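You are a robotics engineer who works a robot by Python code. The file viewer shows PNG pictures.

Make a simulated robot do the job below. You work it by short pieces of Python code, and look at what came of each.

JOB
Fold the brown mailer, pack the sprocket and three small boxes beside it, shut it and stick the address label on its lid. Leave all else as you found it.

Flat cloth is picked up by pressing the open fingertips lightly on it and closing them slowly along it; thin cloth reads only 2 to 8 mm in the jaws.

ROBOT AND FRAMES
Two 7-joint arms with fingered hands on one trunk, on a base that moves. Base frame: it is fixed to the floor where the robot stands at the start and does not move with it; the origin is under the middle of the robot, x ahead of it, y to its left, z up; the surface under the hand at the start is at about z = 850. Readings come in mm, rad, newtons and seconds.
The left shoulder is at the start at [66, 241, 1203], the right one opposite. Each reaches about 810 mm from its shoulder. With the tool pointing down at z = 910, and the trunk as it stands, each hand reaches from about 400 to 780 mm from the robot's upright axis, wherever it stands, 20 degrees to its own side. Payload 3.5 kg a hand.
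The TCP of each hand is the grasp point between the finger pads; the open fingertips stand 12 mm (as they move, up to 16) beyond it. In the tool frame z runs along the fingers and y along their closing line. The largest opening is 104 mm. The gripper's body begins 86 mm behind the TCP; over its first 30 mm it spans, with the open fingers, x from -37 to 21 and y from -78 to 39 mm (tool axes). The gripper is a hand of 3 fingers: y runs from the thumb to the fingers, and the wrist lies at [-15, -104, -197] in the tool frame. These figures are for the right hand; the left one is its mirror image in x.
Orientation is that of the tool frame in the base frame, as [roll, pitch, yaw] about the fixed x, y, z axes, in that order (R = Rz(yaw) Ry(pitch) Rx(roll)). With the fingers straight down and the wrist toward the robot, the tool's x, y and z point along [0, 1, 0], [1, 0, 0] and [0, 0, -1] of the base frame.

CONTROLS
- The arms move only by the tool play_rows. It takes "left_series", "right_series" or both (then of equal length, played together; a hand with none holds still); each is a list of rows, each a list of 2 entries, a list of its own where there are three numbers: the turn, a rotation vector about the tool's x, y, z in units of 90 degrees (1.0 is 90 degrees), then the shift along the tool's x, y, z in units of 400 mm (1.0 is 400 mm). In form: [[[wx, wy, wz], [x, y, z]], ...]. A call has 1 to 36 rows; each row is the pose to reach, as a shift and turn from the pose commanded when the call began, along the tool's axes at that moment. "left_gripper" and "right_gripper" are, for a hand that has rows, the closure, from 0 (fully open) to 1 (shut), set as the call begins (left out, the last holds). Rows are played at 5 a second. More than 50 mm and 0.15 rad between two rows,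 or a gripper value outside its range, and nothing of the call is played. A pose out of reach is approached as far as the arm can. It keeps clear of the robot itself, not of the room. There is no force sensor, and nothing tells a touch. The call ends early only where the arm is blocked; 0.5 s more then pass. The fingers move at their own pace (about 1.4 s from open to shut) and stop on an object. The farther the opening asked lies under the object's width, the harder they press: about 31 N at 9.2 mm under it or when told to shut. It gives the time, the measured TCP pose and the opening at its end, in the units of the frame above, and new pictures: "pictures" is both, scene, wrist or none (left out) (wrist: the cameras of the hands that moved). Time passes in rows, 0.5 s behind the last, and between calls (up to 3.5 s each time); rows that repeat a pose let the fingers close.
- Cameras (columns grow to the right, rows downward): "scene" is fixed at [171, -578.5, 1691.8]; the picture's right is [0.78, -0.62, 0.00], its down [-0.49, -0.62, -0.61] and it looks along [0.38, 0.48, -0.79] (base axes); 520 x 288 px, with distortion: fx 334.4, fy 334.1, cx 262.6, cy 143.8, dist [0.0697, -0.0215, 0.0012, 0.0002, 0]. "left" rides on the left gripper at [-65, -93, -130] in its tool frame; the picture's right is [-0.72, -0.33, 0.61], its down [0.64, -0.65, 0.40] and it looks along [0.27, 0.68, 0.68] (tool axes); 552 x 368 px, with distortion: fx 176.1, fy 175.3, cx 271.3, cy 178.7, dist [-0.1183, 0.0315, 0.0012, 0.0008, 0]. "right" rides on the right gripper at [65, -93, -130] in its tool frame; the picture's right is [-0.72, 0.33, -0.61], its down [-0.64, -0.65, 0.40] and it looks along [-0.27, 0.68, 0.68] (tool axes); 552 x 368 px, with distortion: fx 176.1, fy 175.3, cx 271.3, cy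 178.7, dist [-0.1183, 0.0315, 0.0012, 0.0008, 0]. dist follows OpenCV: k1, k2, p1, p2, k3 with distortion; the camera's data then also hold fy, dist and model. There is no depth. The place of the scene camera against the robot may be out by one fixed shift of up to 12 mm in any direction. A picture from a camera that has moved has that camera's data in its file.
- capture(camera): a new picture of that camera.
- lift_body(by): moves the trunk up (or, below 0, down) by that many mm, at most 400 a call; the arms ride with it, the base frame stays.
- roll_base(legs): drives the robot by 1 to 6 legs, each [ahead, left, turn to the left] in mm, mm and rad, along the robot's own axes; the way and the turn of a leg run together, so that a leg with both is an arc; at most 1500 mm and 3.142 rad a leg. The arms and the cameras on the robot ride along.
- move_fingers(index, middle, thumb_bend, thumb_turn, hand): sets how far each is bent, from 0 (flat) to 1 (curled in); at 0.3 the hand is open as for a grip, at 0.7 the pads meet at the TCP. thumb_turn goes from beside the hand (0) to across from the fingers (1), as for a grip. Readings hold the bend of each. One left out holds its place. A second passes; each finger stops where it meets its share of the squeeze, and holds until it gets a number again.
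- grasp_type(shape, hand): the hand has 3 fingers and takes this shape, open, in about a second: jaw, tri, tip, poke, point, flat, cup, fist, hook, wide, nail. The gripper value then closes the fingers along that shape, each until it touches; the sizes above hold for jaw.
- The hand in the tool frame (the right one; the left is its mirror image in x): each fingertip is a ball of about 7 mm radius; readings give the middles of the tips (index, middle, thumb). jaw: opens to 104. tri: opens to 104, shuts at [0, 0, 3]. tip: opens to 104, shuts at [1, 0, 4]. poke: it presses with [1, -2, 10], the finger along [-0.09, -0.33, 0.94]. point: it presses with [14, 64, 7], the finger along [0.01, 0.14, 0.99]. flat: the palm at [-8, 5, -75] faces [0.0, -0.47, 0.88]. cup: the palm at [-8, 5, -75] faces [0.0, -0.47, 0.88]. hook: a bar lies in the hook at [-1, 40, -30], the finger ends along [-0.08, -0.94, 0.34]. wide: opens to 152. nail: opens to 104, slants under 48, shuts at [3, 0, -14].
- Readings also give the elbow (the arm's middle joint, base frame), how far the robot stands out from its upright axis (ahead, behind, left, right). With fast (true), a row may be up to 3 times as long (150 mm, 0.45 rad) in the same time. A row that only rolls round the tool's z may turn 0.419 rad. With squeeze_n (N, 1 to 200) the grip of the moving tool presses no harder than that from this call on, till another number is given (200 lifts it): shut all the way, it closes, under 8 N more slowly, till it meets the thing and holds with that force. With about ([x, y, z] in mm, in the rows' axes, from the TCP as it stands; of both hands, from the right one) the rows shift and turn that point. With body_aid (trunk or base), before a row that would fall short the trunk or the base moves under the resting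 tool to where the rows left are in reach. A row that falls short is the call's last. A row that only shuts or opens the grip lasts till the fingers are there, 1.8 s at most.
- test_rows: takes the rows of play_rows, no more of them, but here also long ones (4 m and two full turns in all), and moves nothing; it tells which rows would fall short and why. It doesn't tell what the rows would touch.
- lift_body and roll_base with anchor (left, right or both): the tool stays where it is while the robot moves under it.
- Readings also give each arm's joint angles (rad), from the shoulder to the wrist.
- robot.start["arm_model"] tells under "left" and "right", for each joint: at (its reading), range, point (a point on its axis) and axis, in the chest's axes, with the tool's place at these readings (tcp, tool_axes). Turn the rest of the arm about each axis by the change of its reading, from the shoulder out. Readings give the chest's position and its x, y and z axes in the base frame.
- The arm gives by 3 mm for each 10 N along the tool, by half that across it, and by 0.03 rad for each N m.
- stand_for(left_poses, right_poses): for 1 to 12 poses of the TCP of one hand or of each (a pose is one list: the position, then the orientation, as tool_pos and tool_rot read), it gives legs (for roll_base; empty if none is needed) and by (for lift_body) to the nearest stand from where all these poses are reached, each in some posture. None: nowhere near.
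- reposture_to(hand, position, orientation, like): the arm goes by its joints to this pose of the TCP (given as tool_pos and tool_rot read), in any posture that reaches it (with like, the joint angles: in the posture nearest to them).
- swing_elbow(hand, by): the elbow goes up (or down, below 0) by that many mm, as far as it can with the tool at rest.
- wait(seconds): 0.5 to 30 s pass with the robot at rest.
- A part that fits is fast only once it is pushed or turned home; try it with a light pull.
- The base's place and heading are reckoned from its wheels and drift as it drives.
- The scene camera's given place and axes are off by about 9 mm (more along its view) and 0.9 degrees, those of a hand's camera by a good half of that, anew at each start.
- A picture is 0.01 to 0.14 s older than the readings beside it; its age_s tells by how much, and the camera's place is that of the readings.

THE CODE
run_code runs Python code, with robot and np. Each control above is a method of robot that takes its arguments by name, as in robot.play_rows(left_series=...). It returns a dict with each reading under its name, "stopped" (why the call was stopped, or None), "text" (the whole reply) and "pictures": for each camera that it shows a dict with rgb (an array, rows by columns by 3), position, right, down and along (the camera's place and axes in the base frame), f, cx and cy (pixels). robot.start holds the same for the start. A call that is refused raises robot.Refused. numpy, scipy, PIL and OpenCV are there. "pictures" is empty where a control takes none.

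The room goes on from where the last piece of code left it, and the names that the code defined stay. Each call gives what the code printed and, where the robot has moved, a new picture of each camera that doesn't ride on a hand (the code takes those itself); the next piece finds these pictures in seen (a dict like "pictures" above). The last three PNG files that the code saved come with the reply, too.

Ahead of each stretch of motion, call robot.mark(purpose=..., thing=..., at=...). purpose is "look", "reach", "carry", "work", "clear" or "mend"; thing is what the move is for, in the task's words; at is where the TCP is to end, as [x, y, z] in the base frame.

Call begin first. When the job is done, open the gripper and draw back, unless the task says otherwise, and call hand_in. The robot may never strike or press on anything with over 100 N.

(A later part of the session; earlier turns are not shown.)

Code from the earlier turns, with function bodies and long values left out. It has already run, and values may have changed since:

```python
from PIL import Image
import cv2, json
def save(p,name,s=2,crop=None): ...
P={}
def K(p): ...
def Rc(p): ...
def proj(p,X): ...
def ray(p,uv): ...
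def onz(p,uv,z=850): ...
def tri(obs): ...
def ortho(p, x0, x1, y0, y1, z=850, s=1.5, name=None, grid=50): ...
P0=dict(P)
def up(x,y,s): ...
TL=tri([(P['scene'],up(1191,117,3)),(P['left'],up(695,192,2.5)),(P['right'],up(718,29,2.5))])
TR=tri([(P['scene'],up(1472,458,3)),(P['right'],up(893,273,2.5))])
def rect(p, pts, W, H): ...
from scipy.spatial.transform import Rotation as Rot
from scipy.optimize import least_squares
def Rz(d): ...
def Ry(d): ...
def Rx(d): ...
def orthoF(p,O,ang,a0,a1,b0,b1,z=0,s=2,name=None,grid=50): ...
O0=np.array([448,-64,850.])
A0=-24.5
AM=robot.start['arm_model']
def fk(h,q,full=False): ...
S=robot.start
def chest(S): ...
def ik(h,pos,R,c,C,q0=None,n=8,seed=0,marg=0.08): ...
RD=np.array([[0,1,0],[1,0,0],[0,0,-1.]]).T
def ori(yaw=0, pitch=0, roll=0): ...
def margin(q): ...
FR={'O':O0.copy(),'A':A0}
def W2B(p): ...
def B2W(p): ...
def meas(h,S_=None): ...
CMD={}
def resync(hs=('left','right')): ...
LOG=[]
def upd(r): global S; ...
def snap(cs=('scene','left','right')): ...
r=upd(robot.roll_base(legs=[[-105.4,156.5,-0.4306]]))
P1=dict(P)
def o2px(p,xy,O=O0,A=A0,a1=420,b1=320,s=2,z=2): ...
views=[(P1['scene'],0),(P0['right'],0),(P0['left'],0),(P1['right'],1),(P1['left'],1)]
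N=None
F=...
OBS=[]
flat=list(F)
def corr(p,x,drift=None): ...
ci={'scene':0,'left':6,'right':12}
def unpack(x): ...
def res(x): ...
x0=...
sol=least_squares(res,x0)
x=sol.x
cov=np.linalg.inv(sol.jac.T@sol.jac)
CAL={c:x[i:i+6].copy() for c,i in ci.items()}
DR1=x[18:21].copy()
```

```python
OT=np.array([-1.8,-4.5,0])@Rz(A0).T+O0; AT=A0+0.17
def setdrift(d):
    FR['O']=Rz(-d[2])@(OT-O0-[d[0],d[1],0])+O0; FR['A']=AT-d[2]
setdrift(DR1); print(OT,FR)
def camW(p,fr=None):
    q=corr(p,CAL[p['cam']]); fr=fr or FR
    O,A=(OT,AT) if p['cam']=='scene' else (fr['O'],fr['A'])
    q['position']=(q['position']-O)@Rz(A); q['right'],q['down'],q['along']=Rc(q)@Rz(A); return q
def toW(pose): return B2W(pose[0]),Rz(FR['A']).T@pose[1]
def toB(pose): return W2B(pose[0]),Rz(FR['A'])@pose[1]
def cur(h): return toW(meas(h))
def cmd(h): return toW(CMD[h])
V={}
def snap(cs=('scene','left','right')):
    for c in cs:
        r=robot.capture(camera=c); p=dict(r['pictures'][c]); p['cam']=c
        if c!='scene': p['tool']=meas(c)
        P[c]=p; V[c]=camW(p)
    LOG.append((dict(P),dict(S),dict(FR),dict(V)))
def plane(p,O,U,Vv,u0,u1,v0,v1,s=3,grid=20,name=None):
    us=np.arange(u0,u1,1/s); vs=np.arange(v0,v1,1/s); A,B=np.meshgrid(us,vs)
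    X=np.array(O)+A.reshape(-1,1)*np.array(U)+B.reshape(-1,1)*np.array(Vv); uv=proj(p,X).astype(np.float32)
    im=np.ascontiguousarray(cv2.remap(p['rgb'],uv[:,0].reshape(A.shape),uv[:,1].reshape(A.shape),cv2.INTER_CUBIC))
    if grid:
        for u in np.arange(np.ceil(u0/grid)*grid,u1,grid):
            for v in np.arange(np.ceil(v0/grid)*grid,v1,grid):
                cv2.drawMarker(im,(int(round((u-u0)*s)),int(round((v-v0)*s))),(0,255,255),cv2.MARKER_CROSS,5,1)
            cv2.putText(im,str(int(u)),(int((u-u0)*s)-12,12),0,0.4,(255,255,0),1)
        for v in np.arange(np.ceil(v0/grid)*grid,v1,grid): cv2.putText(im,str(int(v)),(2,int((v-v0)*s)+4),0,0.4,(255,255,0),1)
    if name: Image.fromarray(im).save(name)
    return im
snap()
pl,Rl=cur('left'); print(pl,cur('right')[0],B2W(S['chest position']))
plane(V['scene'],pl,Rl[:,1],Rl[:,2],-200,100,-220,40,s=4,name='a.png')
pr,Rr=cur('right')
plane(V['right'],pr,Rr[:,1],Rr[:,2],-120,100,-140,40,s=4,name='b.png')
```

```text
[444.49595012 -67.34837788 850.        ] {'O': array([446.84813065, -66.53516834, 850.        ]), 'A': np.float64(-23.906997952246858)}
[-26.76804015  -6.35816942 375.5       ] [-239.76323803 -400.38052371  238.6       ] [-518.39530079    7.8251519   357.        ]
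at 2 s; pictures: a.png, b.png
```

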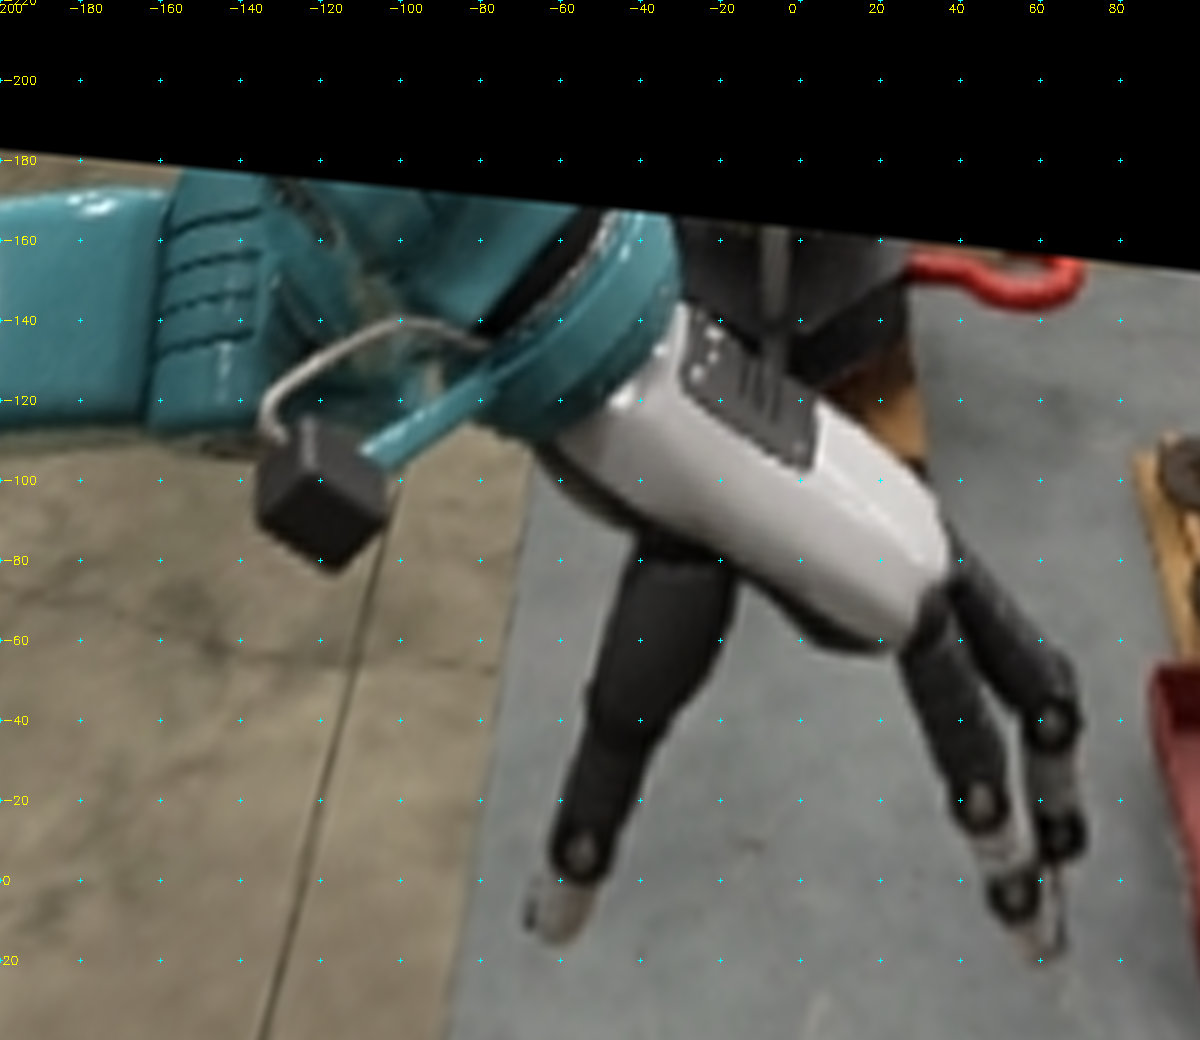

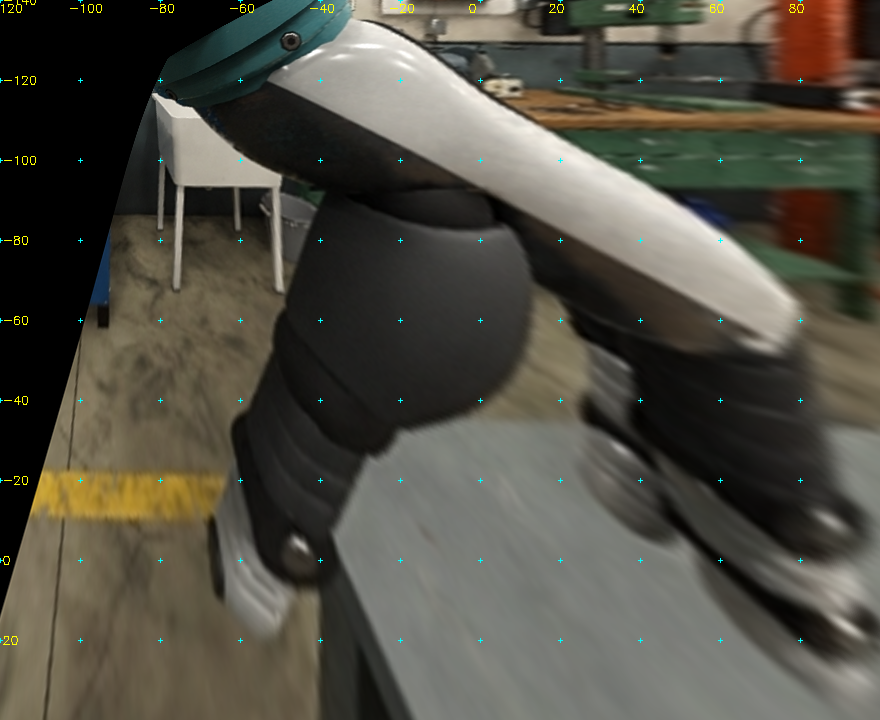

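```python
from scipy.spatial.transform import Slerp
from scipy.interpolate import CubicSpline, PchipInterpolator
def rvec(Ra,Rb): return Rot.from_matrix(Ra.T@Rb).as_rotvec()
def ang(Ra,Rb): return np.linalg.norm(rvec(Ra,Rb))
def seg(p0,p1,v=45,w=0.135,n=None):
    n=n or max(1,int(np.ceil(max(np.linalg.norm(p1[0]-p0[0])/v,ang(p0[1],p1[1])/w))))
    rv=rvec(p0[1],p1[1])
    return [(p0[0]+(p1[0]-p0[0])*k/n,p0[1]@Rot.from_rotvec(rv*k/n).as_matrix()) for k in range(1,n+1)]
def path(start,keys,v=45,w=0.135):
    out=[]; p=start
    for k in keys:
        vv=k[2] if len(k)>2 else v; k=(np.array(k[0],float),k[1])
        out+=seg(p,k,vv,w); p=k
    return out
def torows(h,ps):
    p0,R0=CMD[h]; rows=[]
    for p in ps:
        pb,Rb=toB(p); rows.append([(rvec(R0,Rb)/(np.pi/2)).tolist(),(R0.T@(pb-p0)/400).tolist()])
    return rows
def eul(R):
    M=R@RD.T; e=Rot.from_matrix(M).as_euler('ZXY',degrees=True); return np.round([e[0],-e[2],e[1]],1)
def stat(hs=('left','right')):
    for h in hs:
        p,R=cur(h); pc,Rc_=cmd(h)
        print(h,'at',np.round(p,1),eul(R),'dev',np.round(p-pc,1),'%.1fdeg'%np.degrees(ang(R,Rc_)),'open',S[h+'_opening'],'q',np.round(S[h+'_joint angles'],2))
        print('   tips',np.round(tips(h),1).tolist(),'tool',S[h+'_fingertips'])
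def tips(h):
    p,R=cur(h); return np.array(S[h+'_fingertips'])@R.T+p
def pad(L,Rr):
    if L and Rr:
        n=max(len(L),len(Rr)); L=L+[L[-1]]*(n-len(L)); Rr=Rr+[Rr[-1]]*(n-len(Rr))
    return L,Rr
def test(L=None,R=None):
    L,R=pad(L,R); n=len(L or R); idx=np.unique(np.linspace(0,n-1,min(n,36)).round().astype(int)); kw={}
    if L: kw['left_series']=torows('left',[L[i] for i in idx])
    if R: kw['right_series']=torows('right',[R[i] for i in idx])
    print(n,'rows:',robot.test_rows(**kw)['text'][:900])
def play(L=None,R=None,lg=None,rg=None,quiet=False,**kw0):
    L,R=pad(L,R); n=len(L or R); i=0
    while i<n:
        kw=dict(kw0); j=min(n,i+36)
        if L:
            kw['left_series']=torows('left',L[i:j])
            if lg is not None: kw['left_gripper']=lg
        if R:
            kw['right_series']=torows('right',R[i:j])
            if rg is not None: kw['right_gripper']=rg
        r=upd(robot.play_rows(**kw))
        if r['stopped']:
            print('STOPPED',r['stopped']); resync([h for h,x in (('left',L),('right',R)) if x]); stat(); return False
        if L: CMD['left']=toB(L[j-1])
        if R: CMD['right']=toB(R[j-1])
        i=j
    if not quiet: stat([h for h,x in (('left',L),('right',R)) if x])
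    return True
def mark(purpose,thing,pw): robot.mark(purpose=purpose,thing=thing,at=[round(float(x),1) for x in W2B(pw)])
def shape(s,h): upd(robot.grasp_type(shape=s,hand=h)); print(h,s,S[h+'_fingertips'],S[h+'_bend'])
RH=ori(-90,-0.8,0)
L=path(cmd('left'),[((20,40,60),RH),((20,40,22),RH,20),((20,40,11),RH,5)])
test(L=L)
```

```text
17 rows: every row is in reach
left fingertips at the last pose, as now bent (base frame): [[451.0, -89.0, 858.0], [467.0, -96.0, 857.0], [504.0, 16.0, 861.0]]
at 2 s; pictures: scene
```

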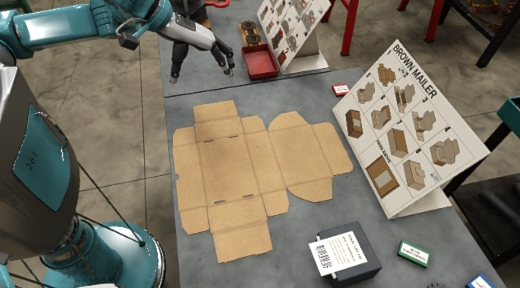

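```python
RH=ori(-90,0.9,0)
mark('reach','brown mailer',(20,40,12))
shape('flat','right')
L=path(cmd('left'),[((20,40,60),RH),((20,40,24),RH,20),((20,40,13),RH,5)])
play(L=L)
snap()
save(V['left'],'a.png',2); save(V['right'],'b.png',2)
```

```text
right flat [[11.0, 94.1, -21.1], [-11.9, 103.9, -17.5], [47.1, 51.7, -44.4]] [0.01, 0.02, 0.33, 0.19]
left at [19.  40.5 13.2] [-90.    0.7   0.3] dev [-1.   0.5  0.2] 0.4deg open 103.7 q [ 1.25  0.15 -1.05  0.78  1.55 -1.23 -1.16]
   tips [[13.0, -17.8, 11.0], [30.2, -18.4, 9.3], [19.0, 99.4, 9.9]] tool [[-5.9, 58.3, 2.9], [11.3, 58.8, 4.7], [0.0, -58.9, 2.6]]
at 7 s; pictures: scene, a.png, b.png
```

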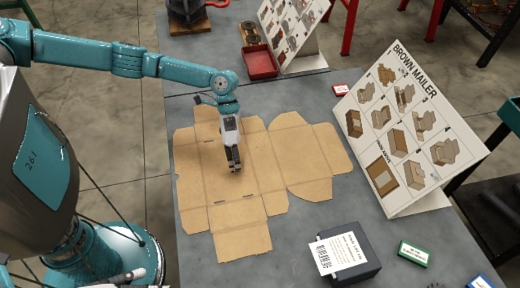

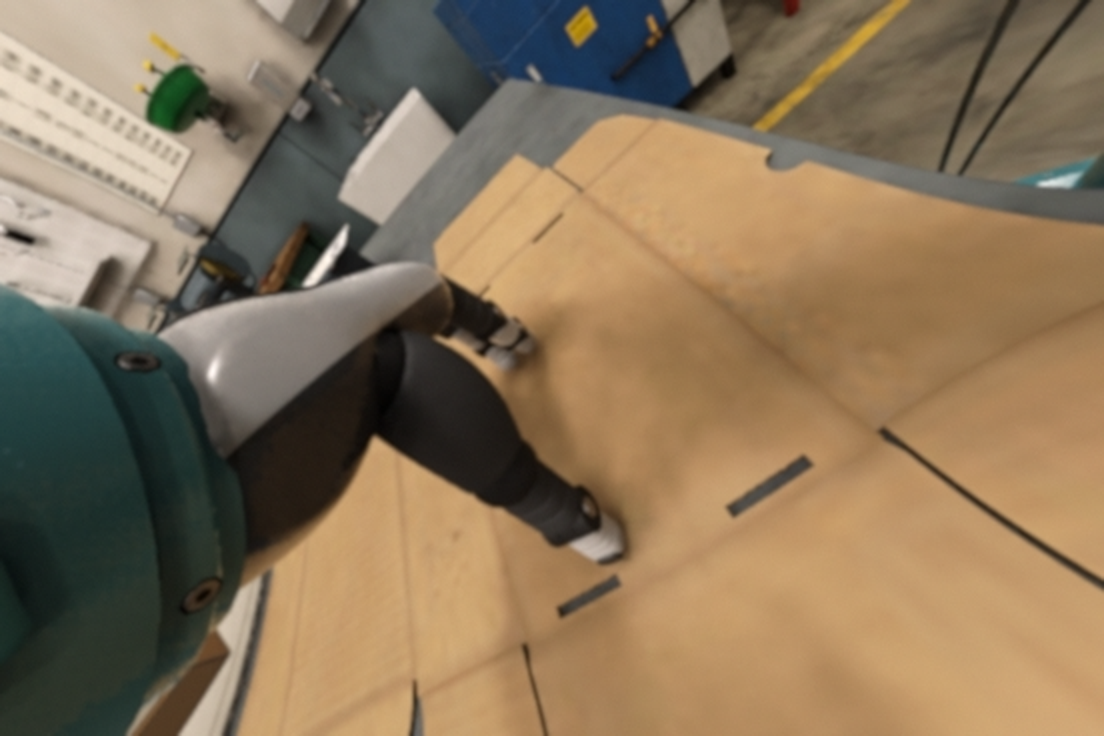

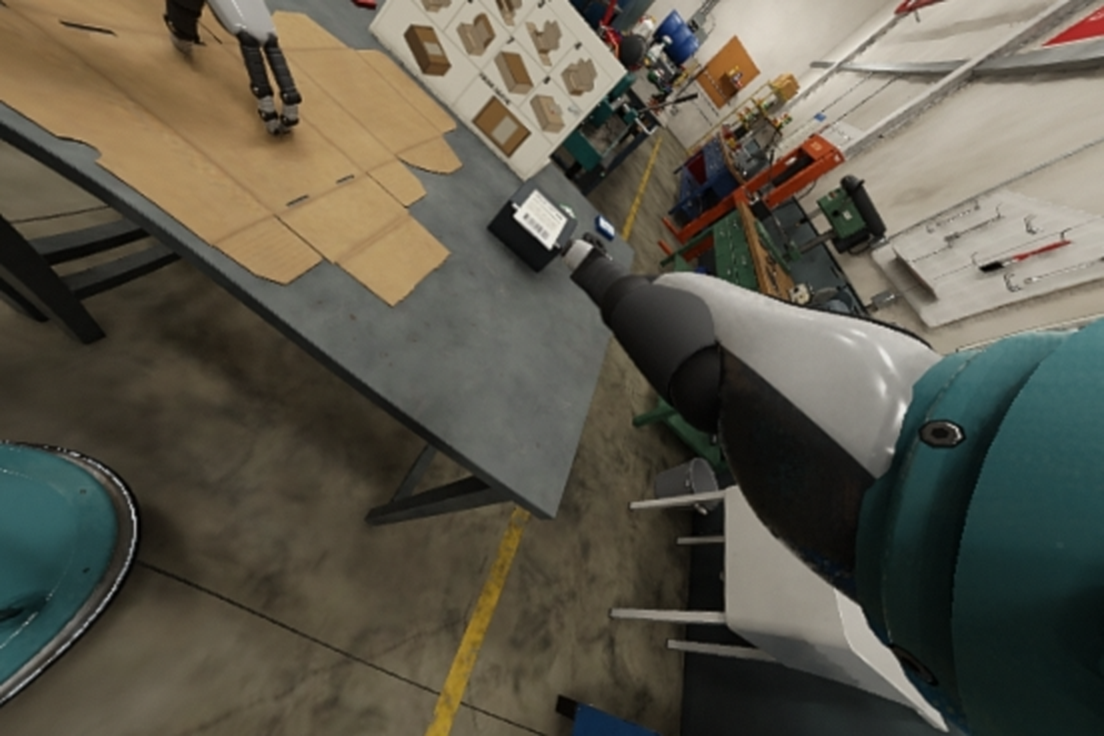

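```python
mark('work','brown mailer',(20,40,10))
play(L=[(np.array([20,40,10.]),RH)])
def top(c,a0=-200,a1=420,b0=-320,b1=320,z=3,s=2,name=None,grid=50):
    return orthoF(V[c] if isinstance(c,str) else c,np.zeros(3),0,a0,a1,b0,b1,z,s,name,grid)
top('left',-180,170,-150,220,z=2,s=3,name='a.png');
```

```text
left at [19.6 41.1 13.3] [-90.1   0.9   0.3] dev [-0.4  1.1  3.3] 0.3deg open 103.6 q [ 1.25  0.15 -1.05  0.77  1.55 -1.23 -1.17]
   tips [[13.6, -17.2, 11.3], [30.8, -17.8, 9.6], [19.7, 99.9, 9.8]] tool [[-5.9, 58.3, 2.9], [11.3, 58.8, 4.7], [0.0, -58.9, 2.6]]
at 7 s; pictures: scene, a.png
```

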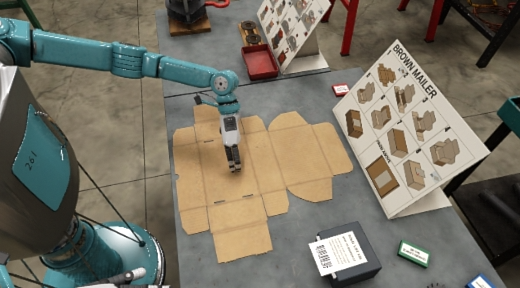

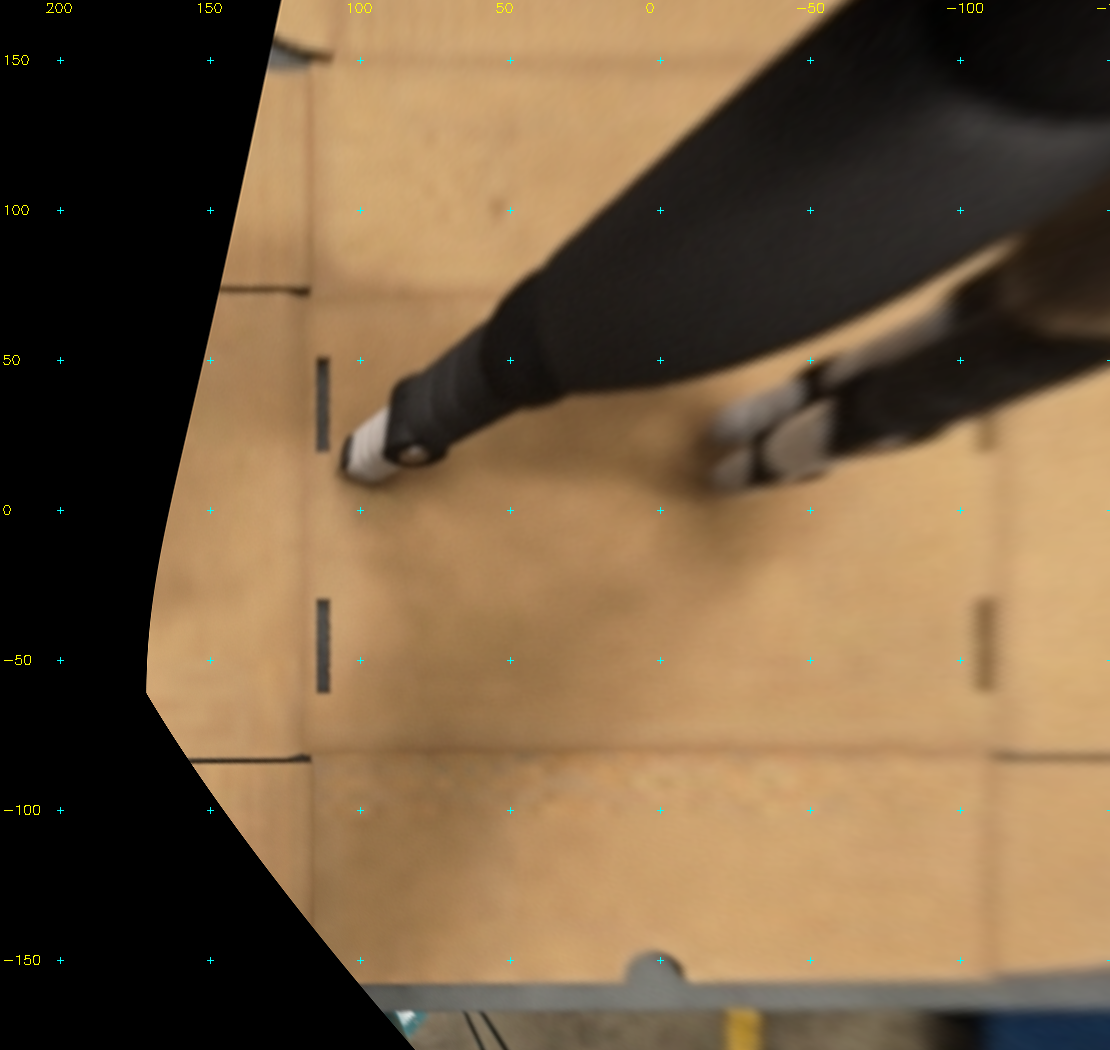

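```python
P2=dict(P); V2=dict(V); S2=LOG[-1][1]
def zoom(p,X,half=25,s=12,marks=None):
    c=proj(p,X).mean(0); x0=int(c[0]-half); y0=int(c[1]-half)
    M=np.float32([[s,0,-x0*s+(s-1)/2],[0,s,-y0*s+(s-1)/2]])
    im=cv2.warpAffine(p['rgb'],M,(2*half*s,2*half*s),flags=cv2.INTER_CUBIC)
    for P3 in np.atleast_2d(X):
        u=proj(p,P3)[0]; e=proj(p,P3+7*Rc(p)[0])[0]
        cv2.circle(im,tuple(int(v) for v in M@np.r_[u,1]),int(np.linalg.norm(e-u)*s),(255,0,0),1)
    print('zoom origin',x0,y0,s)
    return im
def tipsS(h,S_):
    p,R=toW(meas(h,S_)); return np.array(S_[h+'_fingertips'])@R.T+p
T=tipsS('left',S2)
ims=[zoom(V2['left'],T[2:3],20,12),zoom(V2['left'],T[:2],20,12),zoom(V2['right'],T[:2],20,12)]
T0=tipsS('right',LOG[1][1]); Vr=LOG[1][3]['right']
ims2=[zoom(V2['scene'],T[:2],20,12),zoom(Vr,T0[2:3],20,12),zoom(Vr,T0[:2],20,12)]
Image.fromarray(np.vstack([np.hstack(ims),np.hstack(ims2)])).save('a.png')
```

```text
zoom origin 277 252 12
zoom origin 234 157 12
zoom origin 118 43 12
zoom origin 214 148 12
zoom origin 222 250 12
zoom origin 264 157 12
at 7 s; pictures: a.png
```

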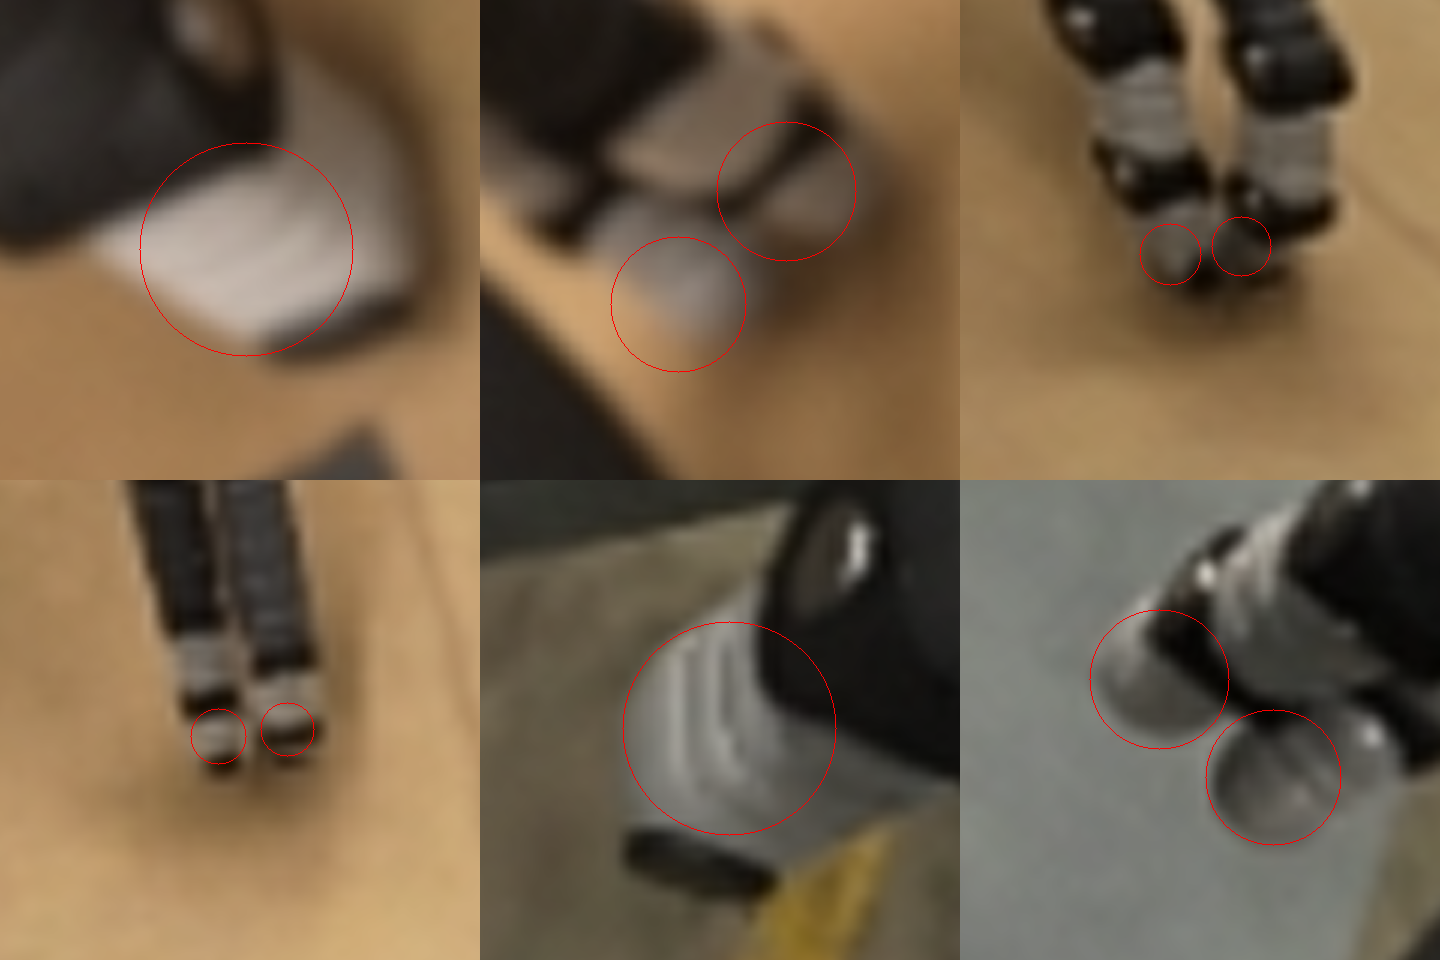

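```python
def zpx(x0,y0,x,y,s=12): return np.array([x0+(x-(s-1)/2)/s,y0+(y-(s-1)/2)/s])
for k,xy in {'slotLB':(323,404),'slotLF':(323,646),'slotRF':(985,643),'notch':(654,952),'spot':(497,208),'frontR':(993,980)}.items():
    OBS.append((k,P2['left'],1,o2px(V2['left'],xy,np.zeros(3),0,170,220,3,2),0.5))
def tipsB(h,S_):
    p,R=meas(h,S_); return np.array(S_[h+'_fingertips'])@R.T+p
TB=tipsB('left',S2); TR0=tipsB('right',LOG[1][1]); Pr=LOG[1][0]['right']
TOBS=[(P2['left'],TB[2],zpx(277,252,311,186),1.0),(P2['left'],TB[0],zpx(234,157,335,195),1.0),(P2['left'],TB[1],zpx(234,157,215,285),1.0),
(Pr,TR0[2],zpx(222,250,249,248),1.0),(Pr,TR0[0],zpx(264,157,200,195),.7),(Pr,TR0[1],zpx(264,157,315,293),.7),
(P2['right'],TB[0],zpx(118,43,222,258),.7),(P2['right'],TB[1],zpx(118,43,290,255),.7),
(P2['scene'],TB[0],zpx(214,148,218,258),.5),(P2['scene'],TB[1],zpx(214,148,287,250),.5)]
def res2(x):
    r=list(res(x)[:-1])+[(x[21]-852.7)/0.7]; d=x[18:21]
    for p,X,uv,sg in TOBS:
        q=corr(p,x[ci[p['cam']]:ci[p['cam']]+6])
        if p['cam']=='scene': X=Rz(d[2])@(X-O0)+O0+[d[0],d[1],0]
        r+=list((proj(q,X)[0]-uv)/sg)
    return np.array(r)
sol=least_squares(res2,x,loss='soft_l1'); x=sol.x
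np.set_printoptions(suppress=True,linewidth=160)
print(np.round(x[:22],2),np.sqrt(np.mean(sol.fun**2))); print(np.round(sol.fun[-20:],1)); print(np.round(sol.fun[2*len(OBS)-12:2*len(OBS)],1))
pts=unpack(x); CAL={c:x[i:i+6].copy() for c,i in ci.items()}; DR1=x[18:21].copy()
OT=np.mean([pts[k] for k in ['slotLB','slotLF','slotRB','slotRF']],0); OT[2]=850
dv=pts['slotLB']+pts['slotLF']-pts['slotRB']-pts['slotRF']+pts['frontL']-pts['frontR']+pts['dustL']-pts['dustR']; AT=np.degrees(np.arctan2(-dv[0],dv[1]))
setdrift(DR1); print(OT,AT,FR)
for k,v in pts.items(): print(k,np.round((v-OT)@Rz(AT),1))
stat()
```

```text
[  1.89  -8.78  -9.07  -0.1   -0.15   0.67  -1.84   3.04   0.76  -0.08  -0.71   0.39   0.34   0.14  -2.71   0.07  -0.04   0.22  -3.54  -1.19  -0.48 852.41] 0.5793234504966259
[-1.4  1.5  0.5 -2.4  1.4 -0.5  0.2 -1.3 -0.1  0.3 -0.3  0.3 -0.2  0.1  0.1 -0.5  0.6  0.5  0.5  0.5]
[ 0.1  0.3 -0.1  0.2  0.5 -0.5 -0.4 -0.  -0.2  0.1 -0.6 -0.4]
[443.37392041 -65.81962585 850.        ] -24.168357152720194 {'O': array([446.91933694, -64.63601356, 850.        ]), 'A': np.float64(-23.688718681263097)}
slotLB [ 40.8 111.7   2.4]
slotLF [-40.5 111.8   2.4]
slotRB [  40.3 -111.9    2.4]
slotRF [ -40.6 -111.6    2.4]
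dustL [273.  177.1   2.4]
dustR [ 273.3 -176.6    2.4]
innerLF [-71.7 280.    2.4]
innerRB [  70.4 -280.2    2.4]
innerRF [ -70.6 -280.5    2.4]
frontL [-154.8  115.7    2.4]
frontR [-154.4 -116.1    2.4]
notch [-144.3   -0.3    2.4]
spot [106.3  53.1   2.4]
cTL [549.7 150.2 262.8]
cTR [ 549.3 -270.5  263. ]
left at [20.4 39.3 13.3] [-90.3   0.9   0.3] dev [-0.4  1.1  3.3] 0.3deg open 103.6 q [ 1.25  0.15 -1.05  0.77  1.55 -1.23 -1.17]
   tips [[14.2, -19.1, 11.3], [31.4, -19.7, 9.6], [20.8, 98.1, 9.8]] tool [[-5.9, 58.3, 2.9], [11.3, 58.8, 4.7], [0.0, -58.9, 2.6]]
right at [-241.2 -401.1  238.6] [-0.8  0.  -0.1] dev [-0.6  0.2  0. ] 0.0deg open 0.4 q [-0.2   1.12  1.    2.44  1.4  -1.74  0.47]
   tips [[-147.0, -391.4, 259.7], [-135.3, -413.5, 258.8], [-184.4, -362.2, 285.6]] tool [[11.0, 94.1, -21.1], [-11.0, 106.1, -20.1], [39.6, 56.3, -47.0]]
at 7 s; pictures: none, as the robot has not moved
```

```python
def at(pt,R,tp): return (np.array(pt,float)-R@np.array(tp,float),R)
TM=np.array([-11,106.1,-20.1])
RF=ori(52,0,0)
pL,RLh=cmd('left')
L=path(cmd('left'),[(pL+[-55,0,0],RLh)],v=8)
R=path(cmd('right'),[at((-240,-150,60),RF,TM),at((-228,-55,-28),RF,TM)+(30,)])
test(R=R+path(R[-1],[at((-192,-45,-28),RF,TM),at((-140,-45,60),RF,TM),at((-100,-45,55),RF,TM)]))
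```

```text
17 rows: right hand would fall short: row 2, 3, 4, 5, 6, 7, 8, 9, 10, 11, 12, 13, 14, 15, 16, 17 (row 2: joint 4 at its end (1 is at the shoulder); short by 40.0 mm and 0.122 rad; another posture of the arm reaches the last pose; with body_aid the robot looks for a place from which the rows are in reach)
right fingertips at the last pose, as now bent (base frame): [[315.0, -52.0, 906.0], [336.0, -66.0, 905.0], [269.0, -44.0, 932.0]]
at 7 s; pictures: scene
```

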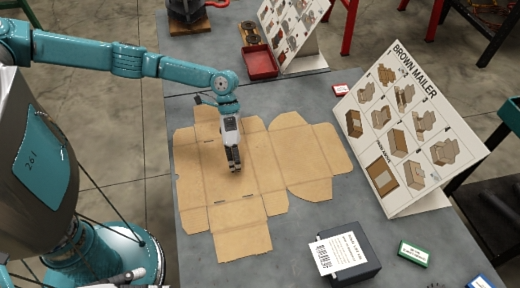

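```python
def shoulder(h):
    c,C=chest(S); return B2W(C@np.array(AM[h]['point'][1])+c)
def wrist(h,p): return p[0]+p[1]@np.array([-15 if h=='right' else 15,-104,-197.])
def wd(h,ps): return np.round([np.linalg.norm(wrist(h,p)-shoulder(h)) for p in ps]).astype(int).tolist()
RF=ori(60,18,0)
R=path(cmd('right'),[at((-190,-260,130),ori(30,10,0),TM),at((-228,-130,10),RF,TM),at((-228,-66,-18),RF,TM)+(30,)])
def arcF(th,rho,ah,b,off=8.5,zh=1.3):
    t=np.radians(th); return np.array([ah-rho*np.cos(t)-off*np.sin(t),b,zh+rho*np.sin(t)-off*np.cos(t)])
Rf=path(R[-1],[at((-192,-60,-18),RF,TM)]+[at(arcF(t,60,-131,-60),RF,TM) for t in range(0,126,15)])
print(wd('right',R+Rf)); test(R=R+Rf)
```

```text
[232, 215, 205, 201, 205, 219, 238, 259, 283, 309, 308, 310, 313, 331, 323, 310, 301, 296, 296, 300, 309, 321, 336]
23 rows: right hand would fall short: row 2, 3, 4, 5, 6, 7, 8, 9, 10, 11, 12, 13, 14, 15, 16, 17, 18 (row 2: joint 4 at its end (1 is at the shoulder); short by 38.0 mm and 0.105 rad; another posture of the arm reaches the last pose; with body_aid the robot looks for a place from which the rows are in reach)
right fingertips at the last pose, as now bent (base frame): [[300.0, -65.0, 905.0], [323.0, -76.0, 907.0], [248.0, -68.0, 918.0]]
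at 7 s; pictures: scene
```

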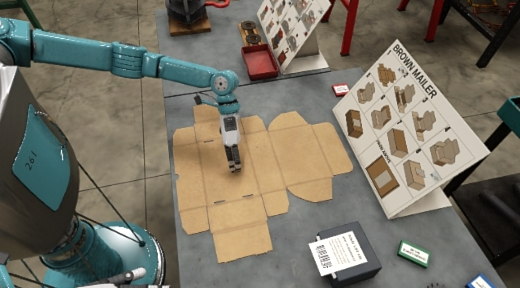

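```python
R=path(cmd('right'),[at((-135,-330,110),ori(25,10,0),TM),at((-200,-190,25),ori(50,16,0),TM),at((-228,-110,-8),RF,TM),at((-228,-72,-18),RF,TM)+(30,)])
Rf=path(R[-1],[at((-192,-60,-18),RF,TM)]+[at(arcF(t,60,-131,-60),RF,TM) for t in range(0,126,15)])
print(wd('right',R+Rf)); test(R=R+Rf)
```

```text
[244, 244, 255, 275, 277, 282, 290, 302, 307, 316, 315, 315, 331, 323, 310, 301, 296, 296, 300, 309, 321, 336]
22 rows: every row is in reach
right fingertips at the last pose, as now bent (base frame): [[300.0, -65.0, 905.0], [323.0, -76.0, 907.0], [248.0, -68.0, 918.0]]
at 7 s; pictures: scene
```

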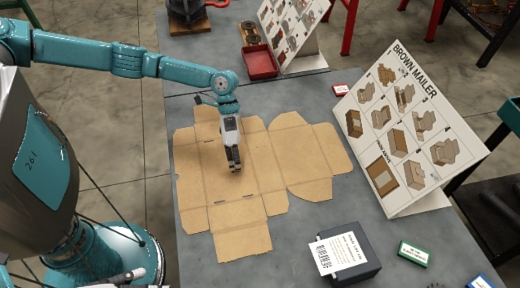

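```python
R=path(cmd('right'),[at((-135,-330,110),ori(25,10,0),TM),at((-215,-190,30),ori(50,16,0),TM),at((-235,-110,-6),RF,TM),at((-230,-72,-18),RF,TM)+(30,)])
mark('work','brown mailer',L[-1][0])
play(L=L,R=R); snap()
top('scene',-260,380,-320,320,s=1.6,name='a.png'); save(V['right'],'b.png',2); save(V['left'],'c.png',2)
```

```text
left at [-33.8  35.1  13.8] [-90.1   1.5   0.2] dev [ 0.4 -3.   3.8] 0.6deg open 97.3 q [ 1.15  0.34 -1.12  1.22  1.51 -1.16 -0.91]
   tips [[-39.8, -23.2, 12.4], [-22.6, -23.8, 10.6], [-33.9, 94.0, 11.3]] tool [[-5.9, 58.3, 2.9], [11.3, 58.8, 4.7], [-0.2, -58.9, 1.0]]
right at [-287.5 -152.2  -71.5] [60.2 17.8  0. ] dev [-0.6 -3.7 -1.6] 0.3deg open 0.4 q [-0.44  0.34  0.04  2.2   1.12 -1.07 -1.1 ]
   tips [[-255.6, -75.6, -23.1], [-230.8, -75.3, -19.9], [-302.4, -98.5, -9.5]] tool [[10.4, 93.1, -20.9], [-11.0, 106.1, -20.1], [39.6, 56.3, -47.0]]
at 10 s; pictures: scene, a.png, b.png, c.png
```

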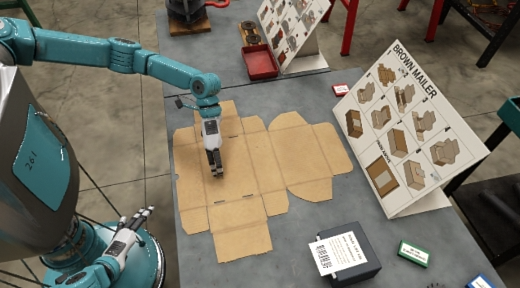

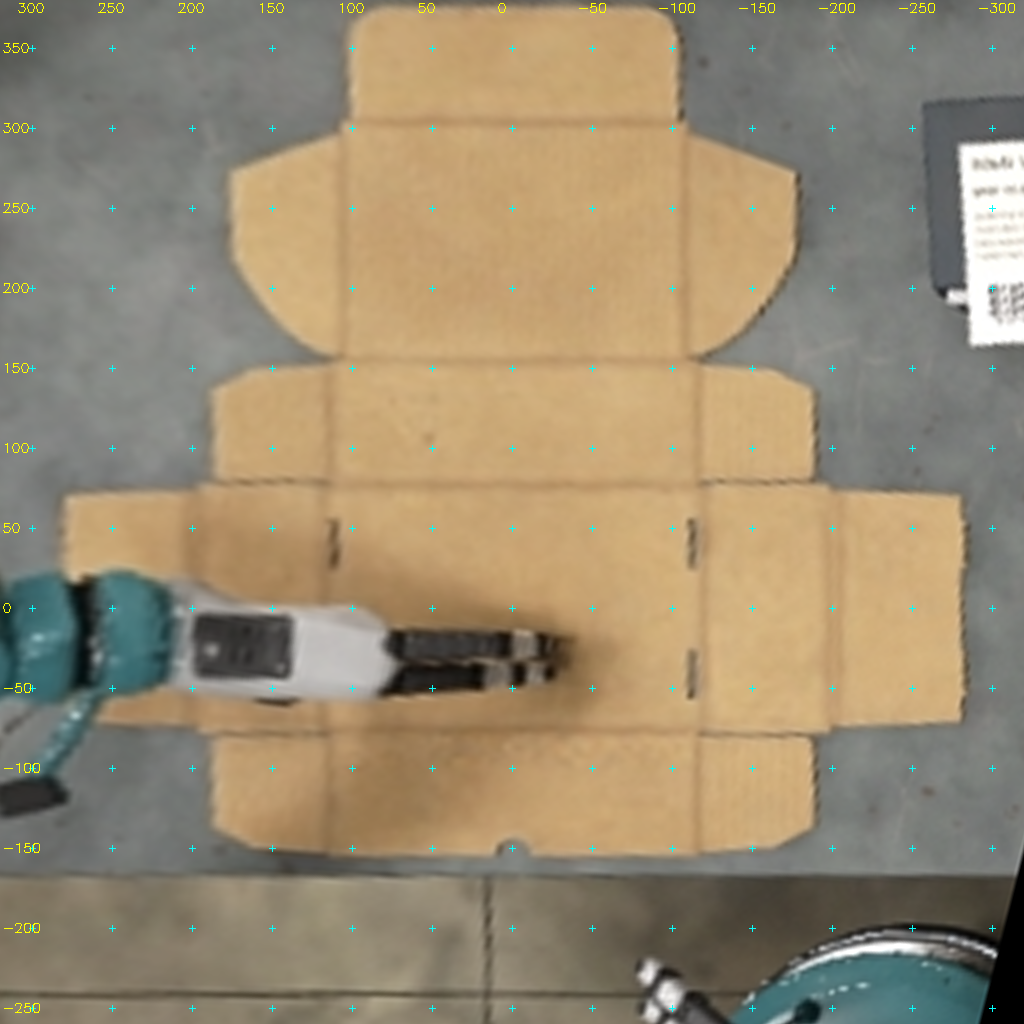

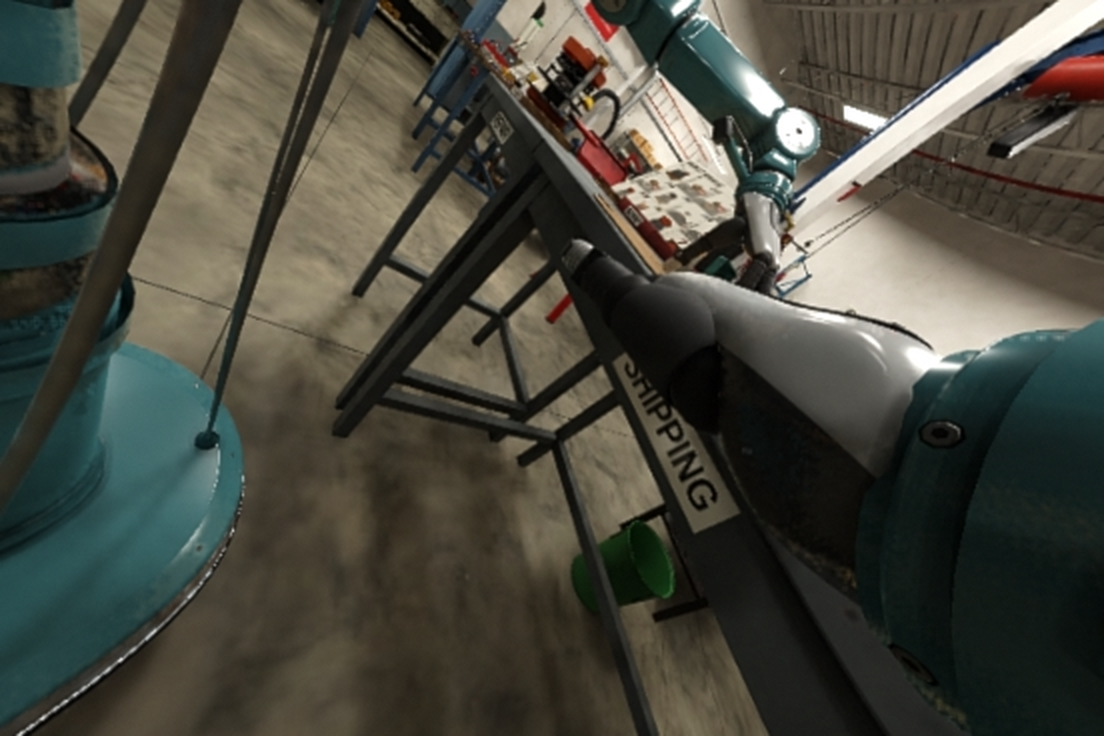

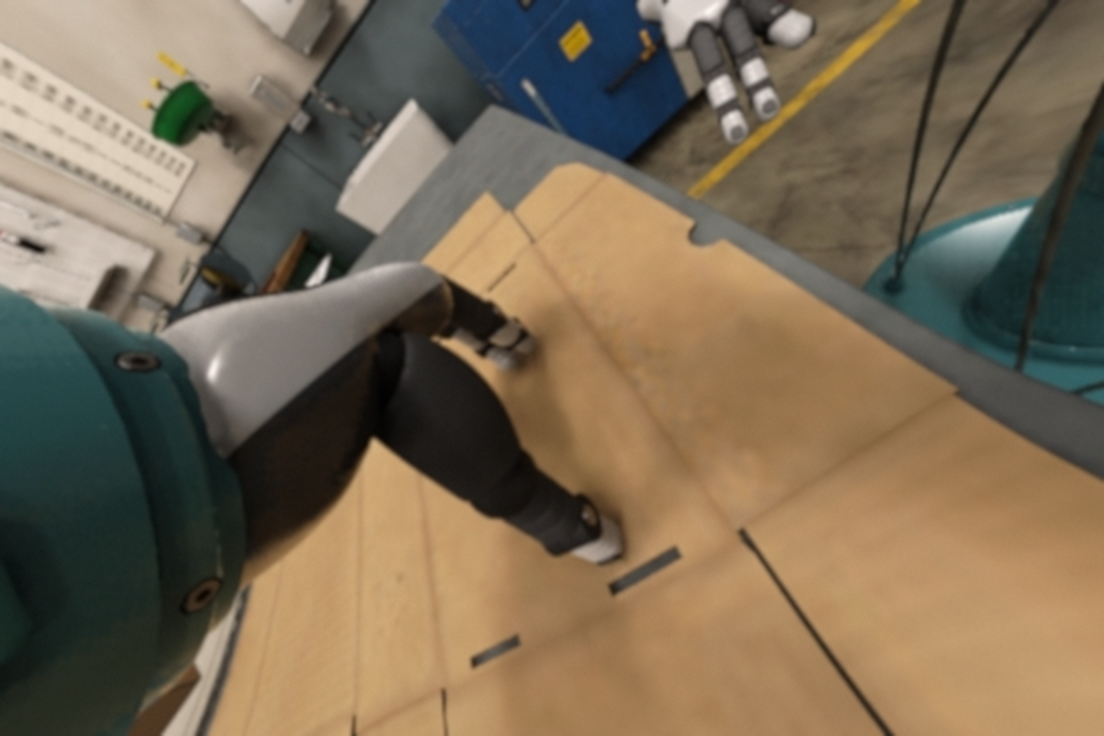

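```python
for k in ['robot x, y, heading','chest position','chest axes','left_bend','right_bend']: print(k,S2[k],S[k])
T=tips('left'); TRr=tips('right')
ims=[zoom(V['left'],T[2:3],20,12),zoom(V['left'],TRr[:2],20,12),zoom(V['scene'],T[:2],20,12)]
ims2=[zoom(V['scene'],TRr[:2],20,12),zoom(V['scene'],T[2:3],20,12),zoom(V['right'],TRr[2:3],20,12)]
Image.fromarray(np.vstack([np.hstack(ims),np.hstack(ims2)])).save('a.png')
top('left',-180,170,-150,220,z=2.5,s=3,name='b.png');
```

```text
robot x, y, heading [-68.8, 172.4, -0.428] [-68.8, 172.4, -0.428]
chest position [-23.5, 151.5, 1207.3] [-23.6, 151.5, 1207.0]
chest axes [[0.9028, -0.411, -0.1264], [0.4144, 0.9101, 0.0], [0.1151, -0.0523, 0.992]] [[0.9028, -0.4111, -0.1265], [0.4144, 0.9101, 0.0], [0.1151, -0.0524, 0.992]]
left_bend [0.3, 0.3, 0.3, 0.97] [0.3, 0.3, 0.35, 0.97]
right_bend [0.01, 0.0, 0.32, 0.0] [0.01, 0.0, 0.32, 0.0]
zoom origin 277 248 12
zoom origin 354 40 12
zoom origin 197 153 12
zoom origin 126 189 12
zoom origin 190 123 12
zoom origin 269 109 12
at 10 s; pictures: a.png, b.png
```

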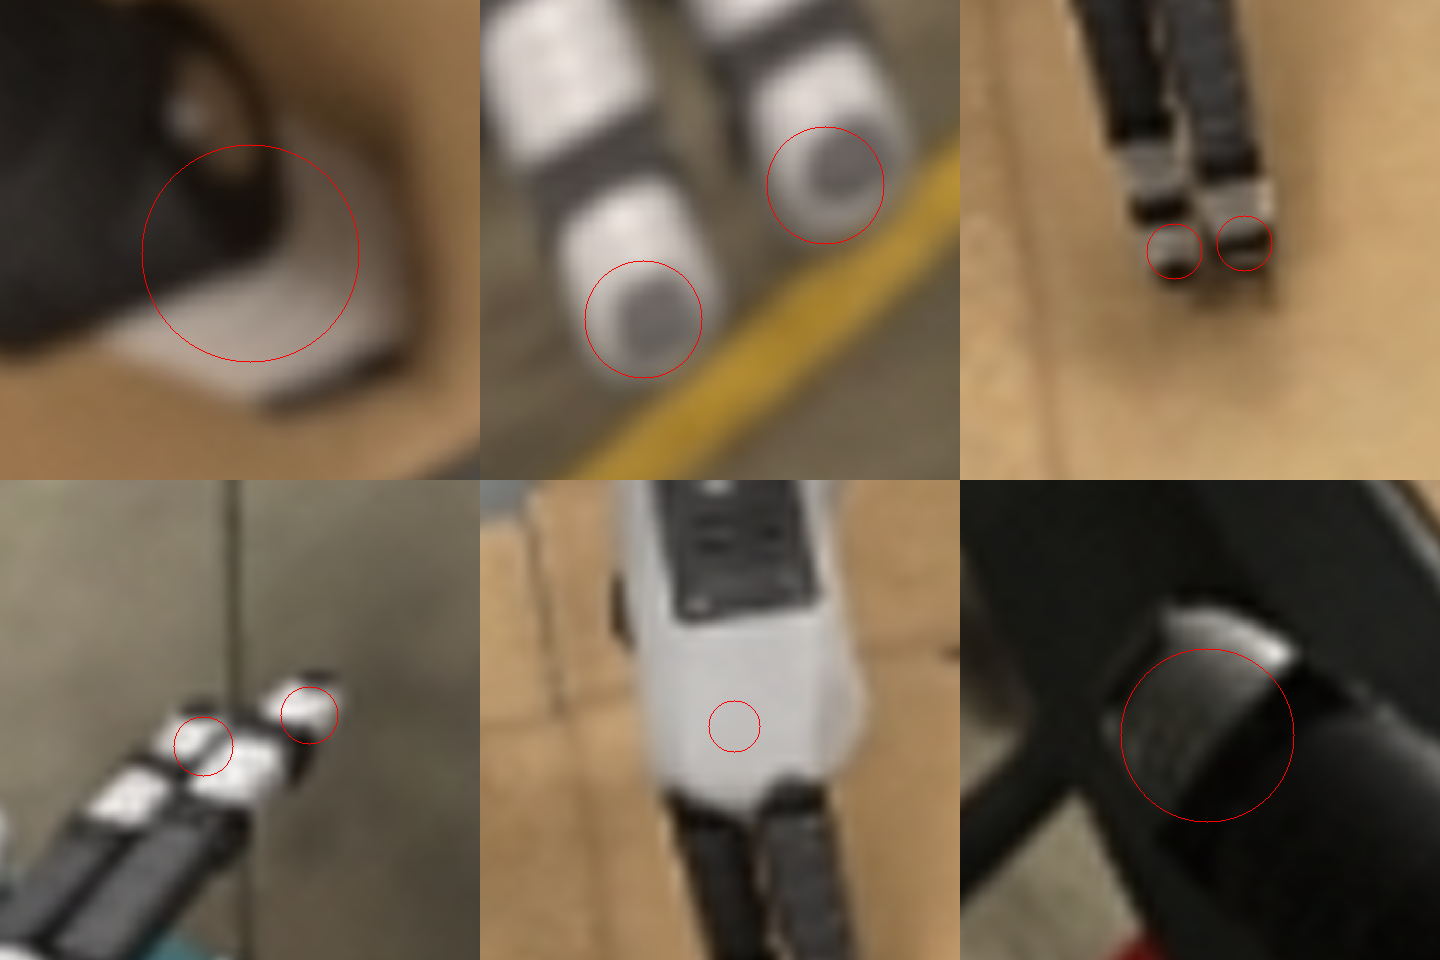

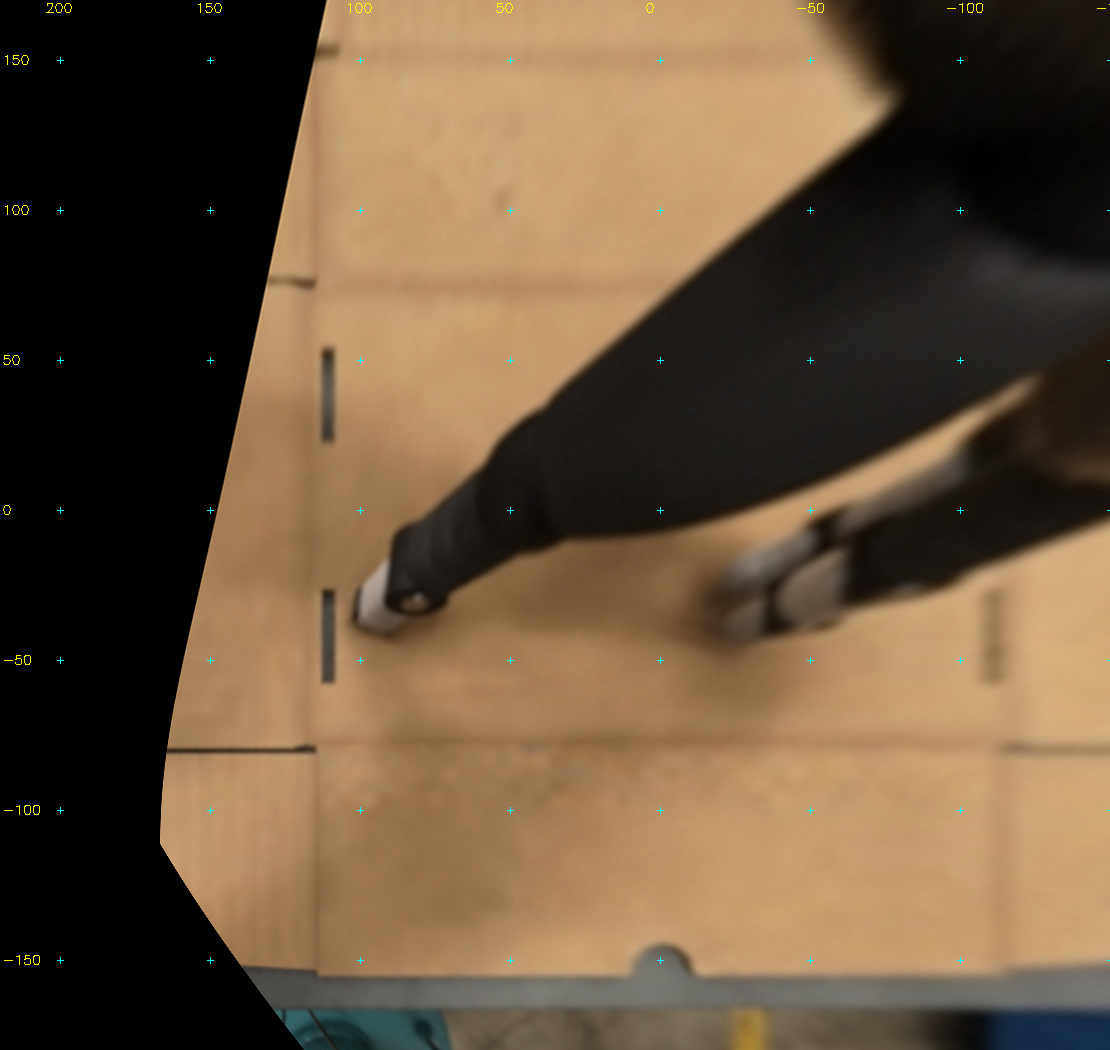

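```python
RF=ori(45,10,0)
L=path(cmd('left'),[((-30,40,21),RH),((22,40,21),RH,25),((25,40,10),RH,6)])
R=path(cmd('right'),[at((-195,-64,16),RF,TM)+(25,),at((-166,-60,15),RF,TM)+(15,),at((-164,-60,5.5),RF,TM)+(5,)])
R=R+[R[-1]]
mark('reach','brown mailer',R[-1][0])
play(L=L,R=R); snap()
r=robot.capture(camera='scene'); print(list(r.keys()))
TRr=tips('right')
Image.fromarray(np.hstack([zoom(V['left'],TRr[1:2],30,8),zoom(V['scene'],TRr[1:2],30,8)])).save('a.png')
```

```text
left at [23.7 38.6 13.2] [-90.3   1.2   0.2] dev [-1.3 -1.4  3.2] 0.5deg open 104.0 q [ 1.26  0.14 -1.07  0.72  1.58 -1.22 -1.2 ]
   tips [[17.5, -19.7, 11.5], [34.7, -20.3, 9.8], [24.3, 98.8, 10.1]] tool [[-5.9, 58.3, 2.9], [11.3, 58.8, 4.7], [0.3, -60.3, 1.8]]
right at [-244.8 -123.8  -32.6] [45.2 10.4  0.3] dev [-1.6 -0.2  0.1] 0.5deg open 0.4 q [-0.28  0.24 -0.13  2.37  0.58 -1.2  -0.52]
   tips [[-190.2, -54.4, 4.8], [-165.3, -59.5, 6.1], [-239.6, -62.9, 24.0]] tool [[10.4, 93.1, -20.9], [-10.8, 107.0, -19.8], [39.6, 56.3, -47.0]]
['stopped', 'text', 'taken', 'pictures']
zoom origin 334 24 8
zoom origin 142 163 8
at 13 s; pictures: scene, a.png
```

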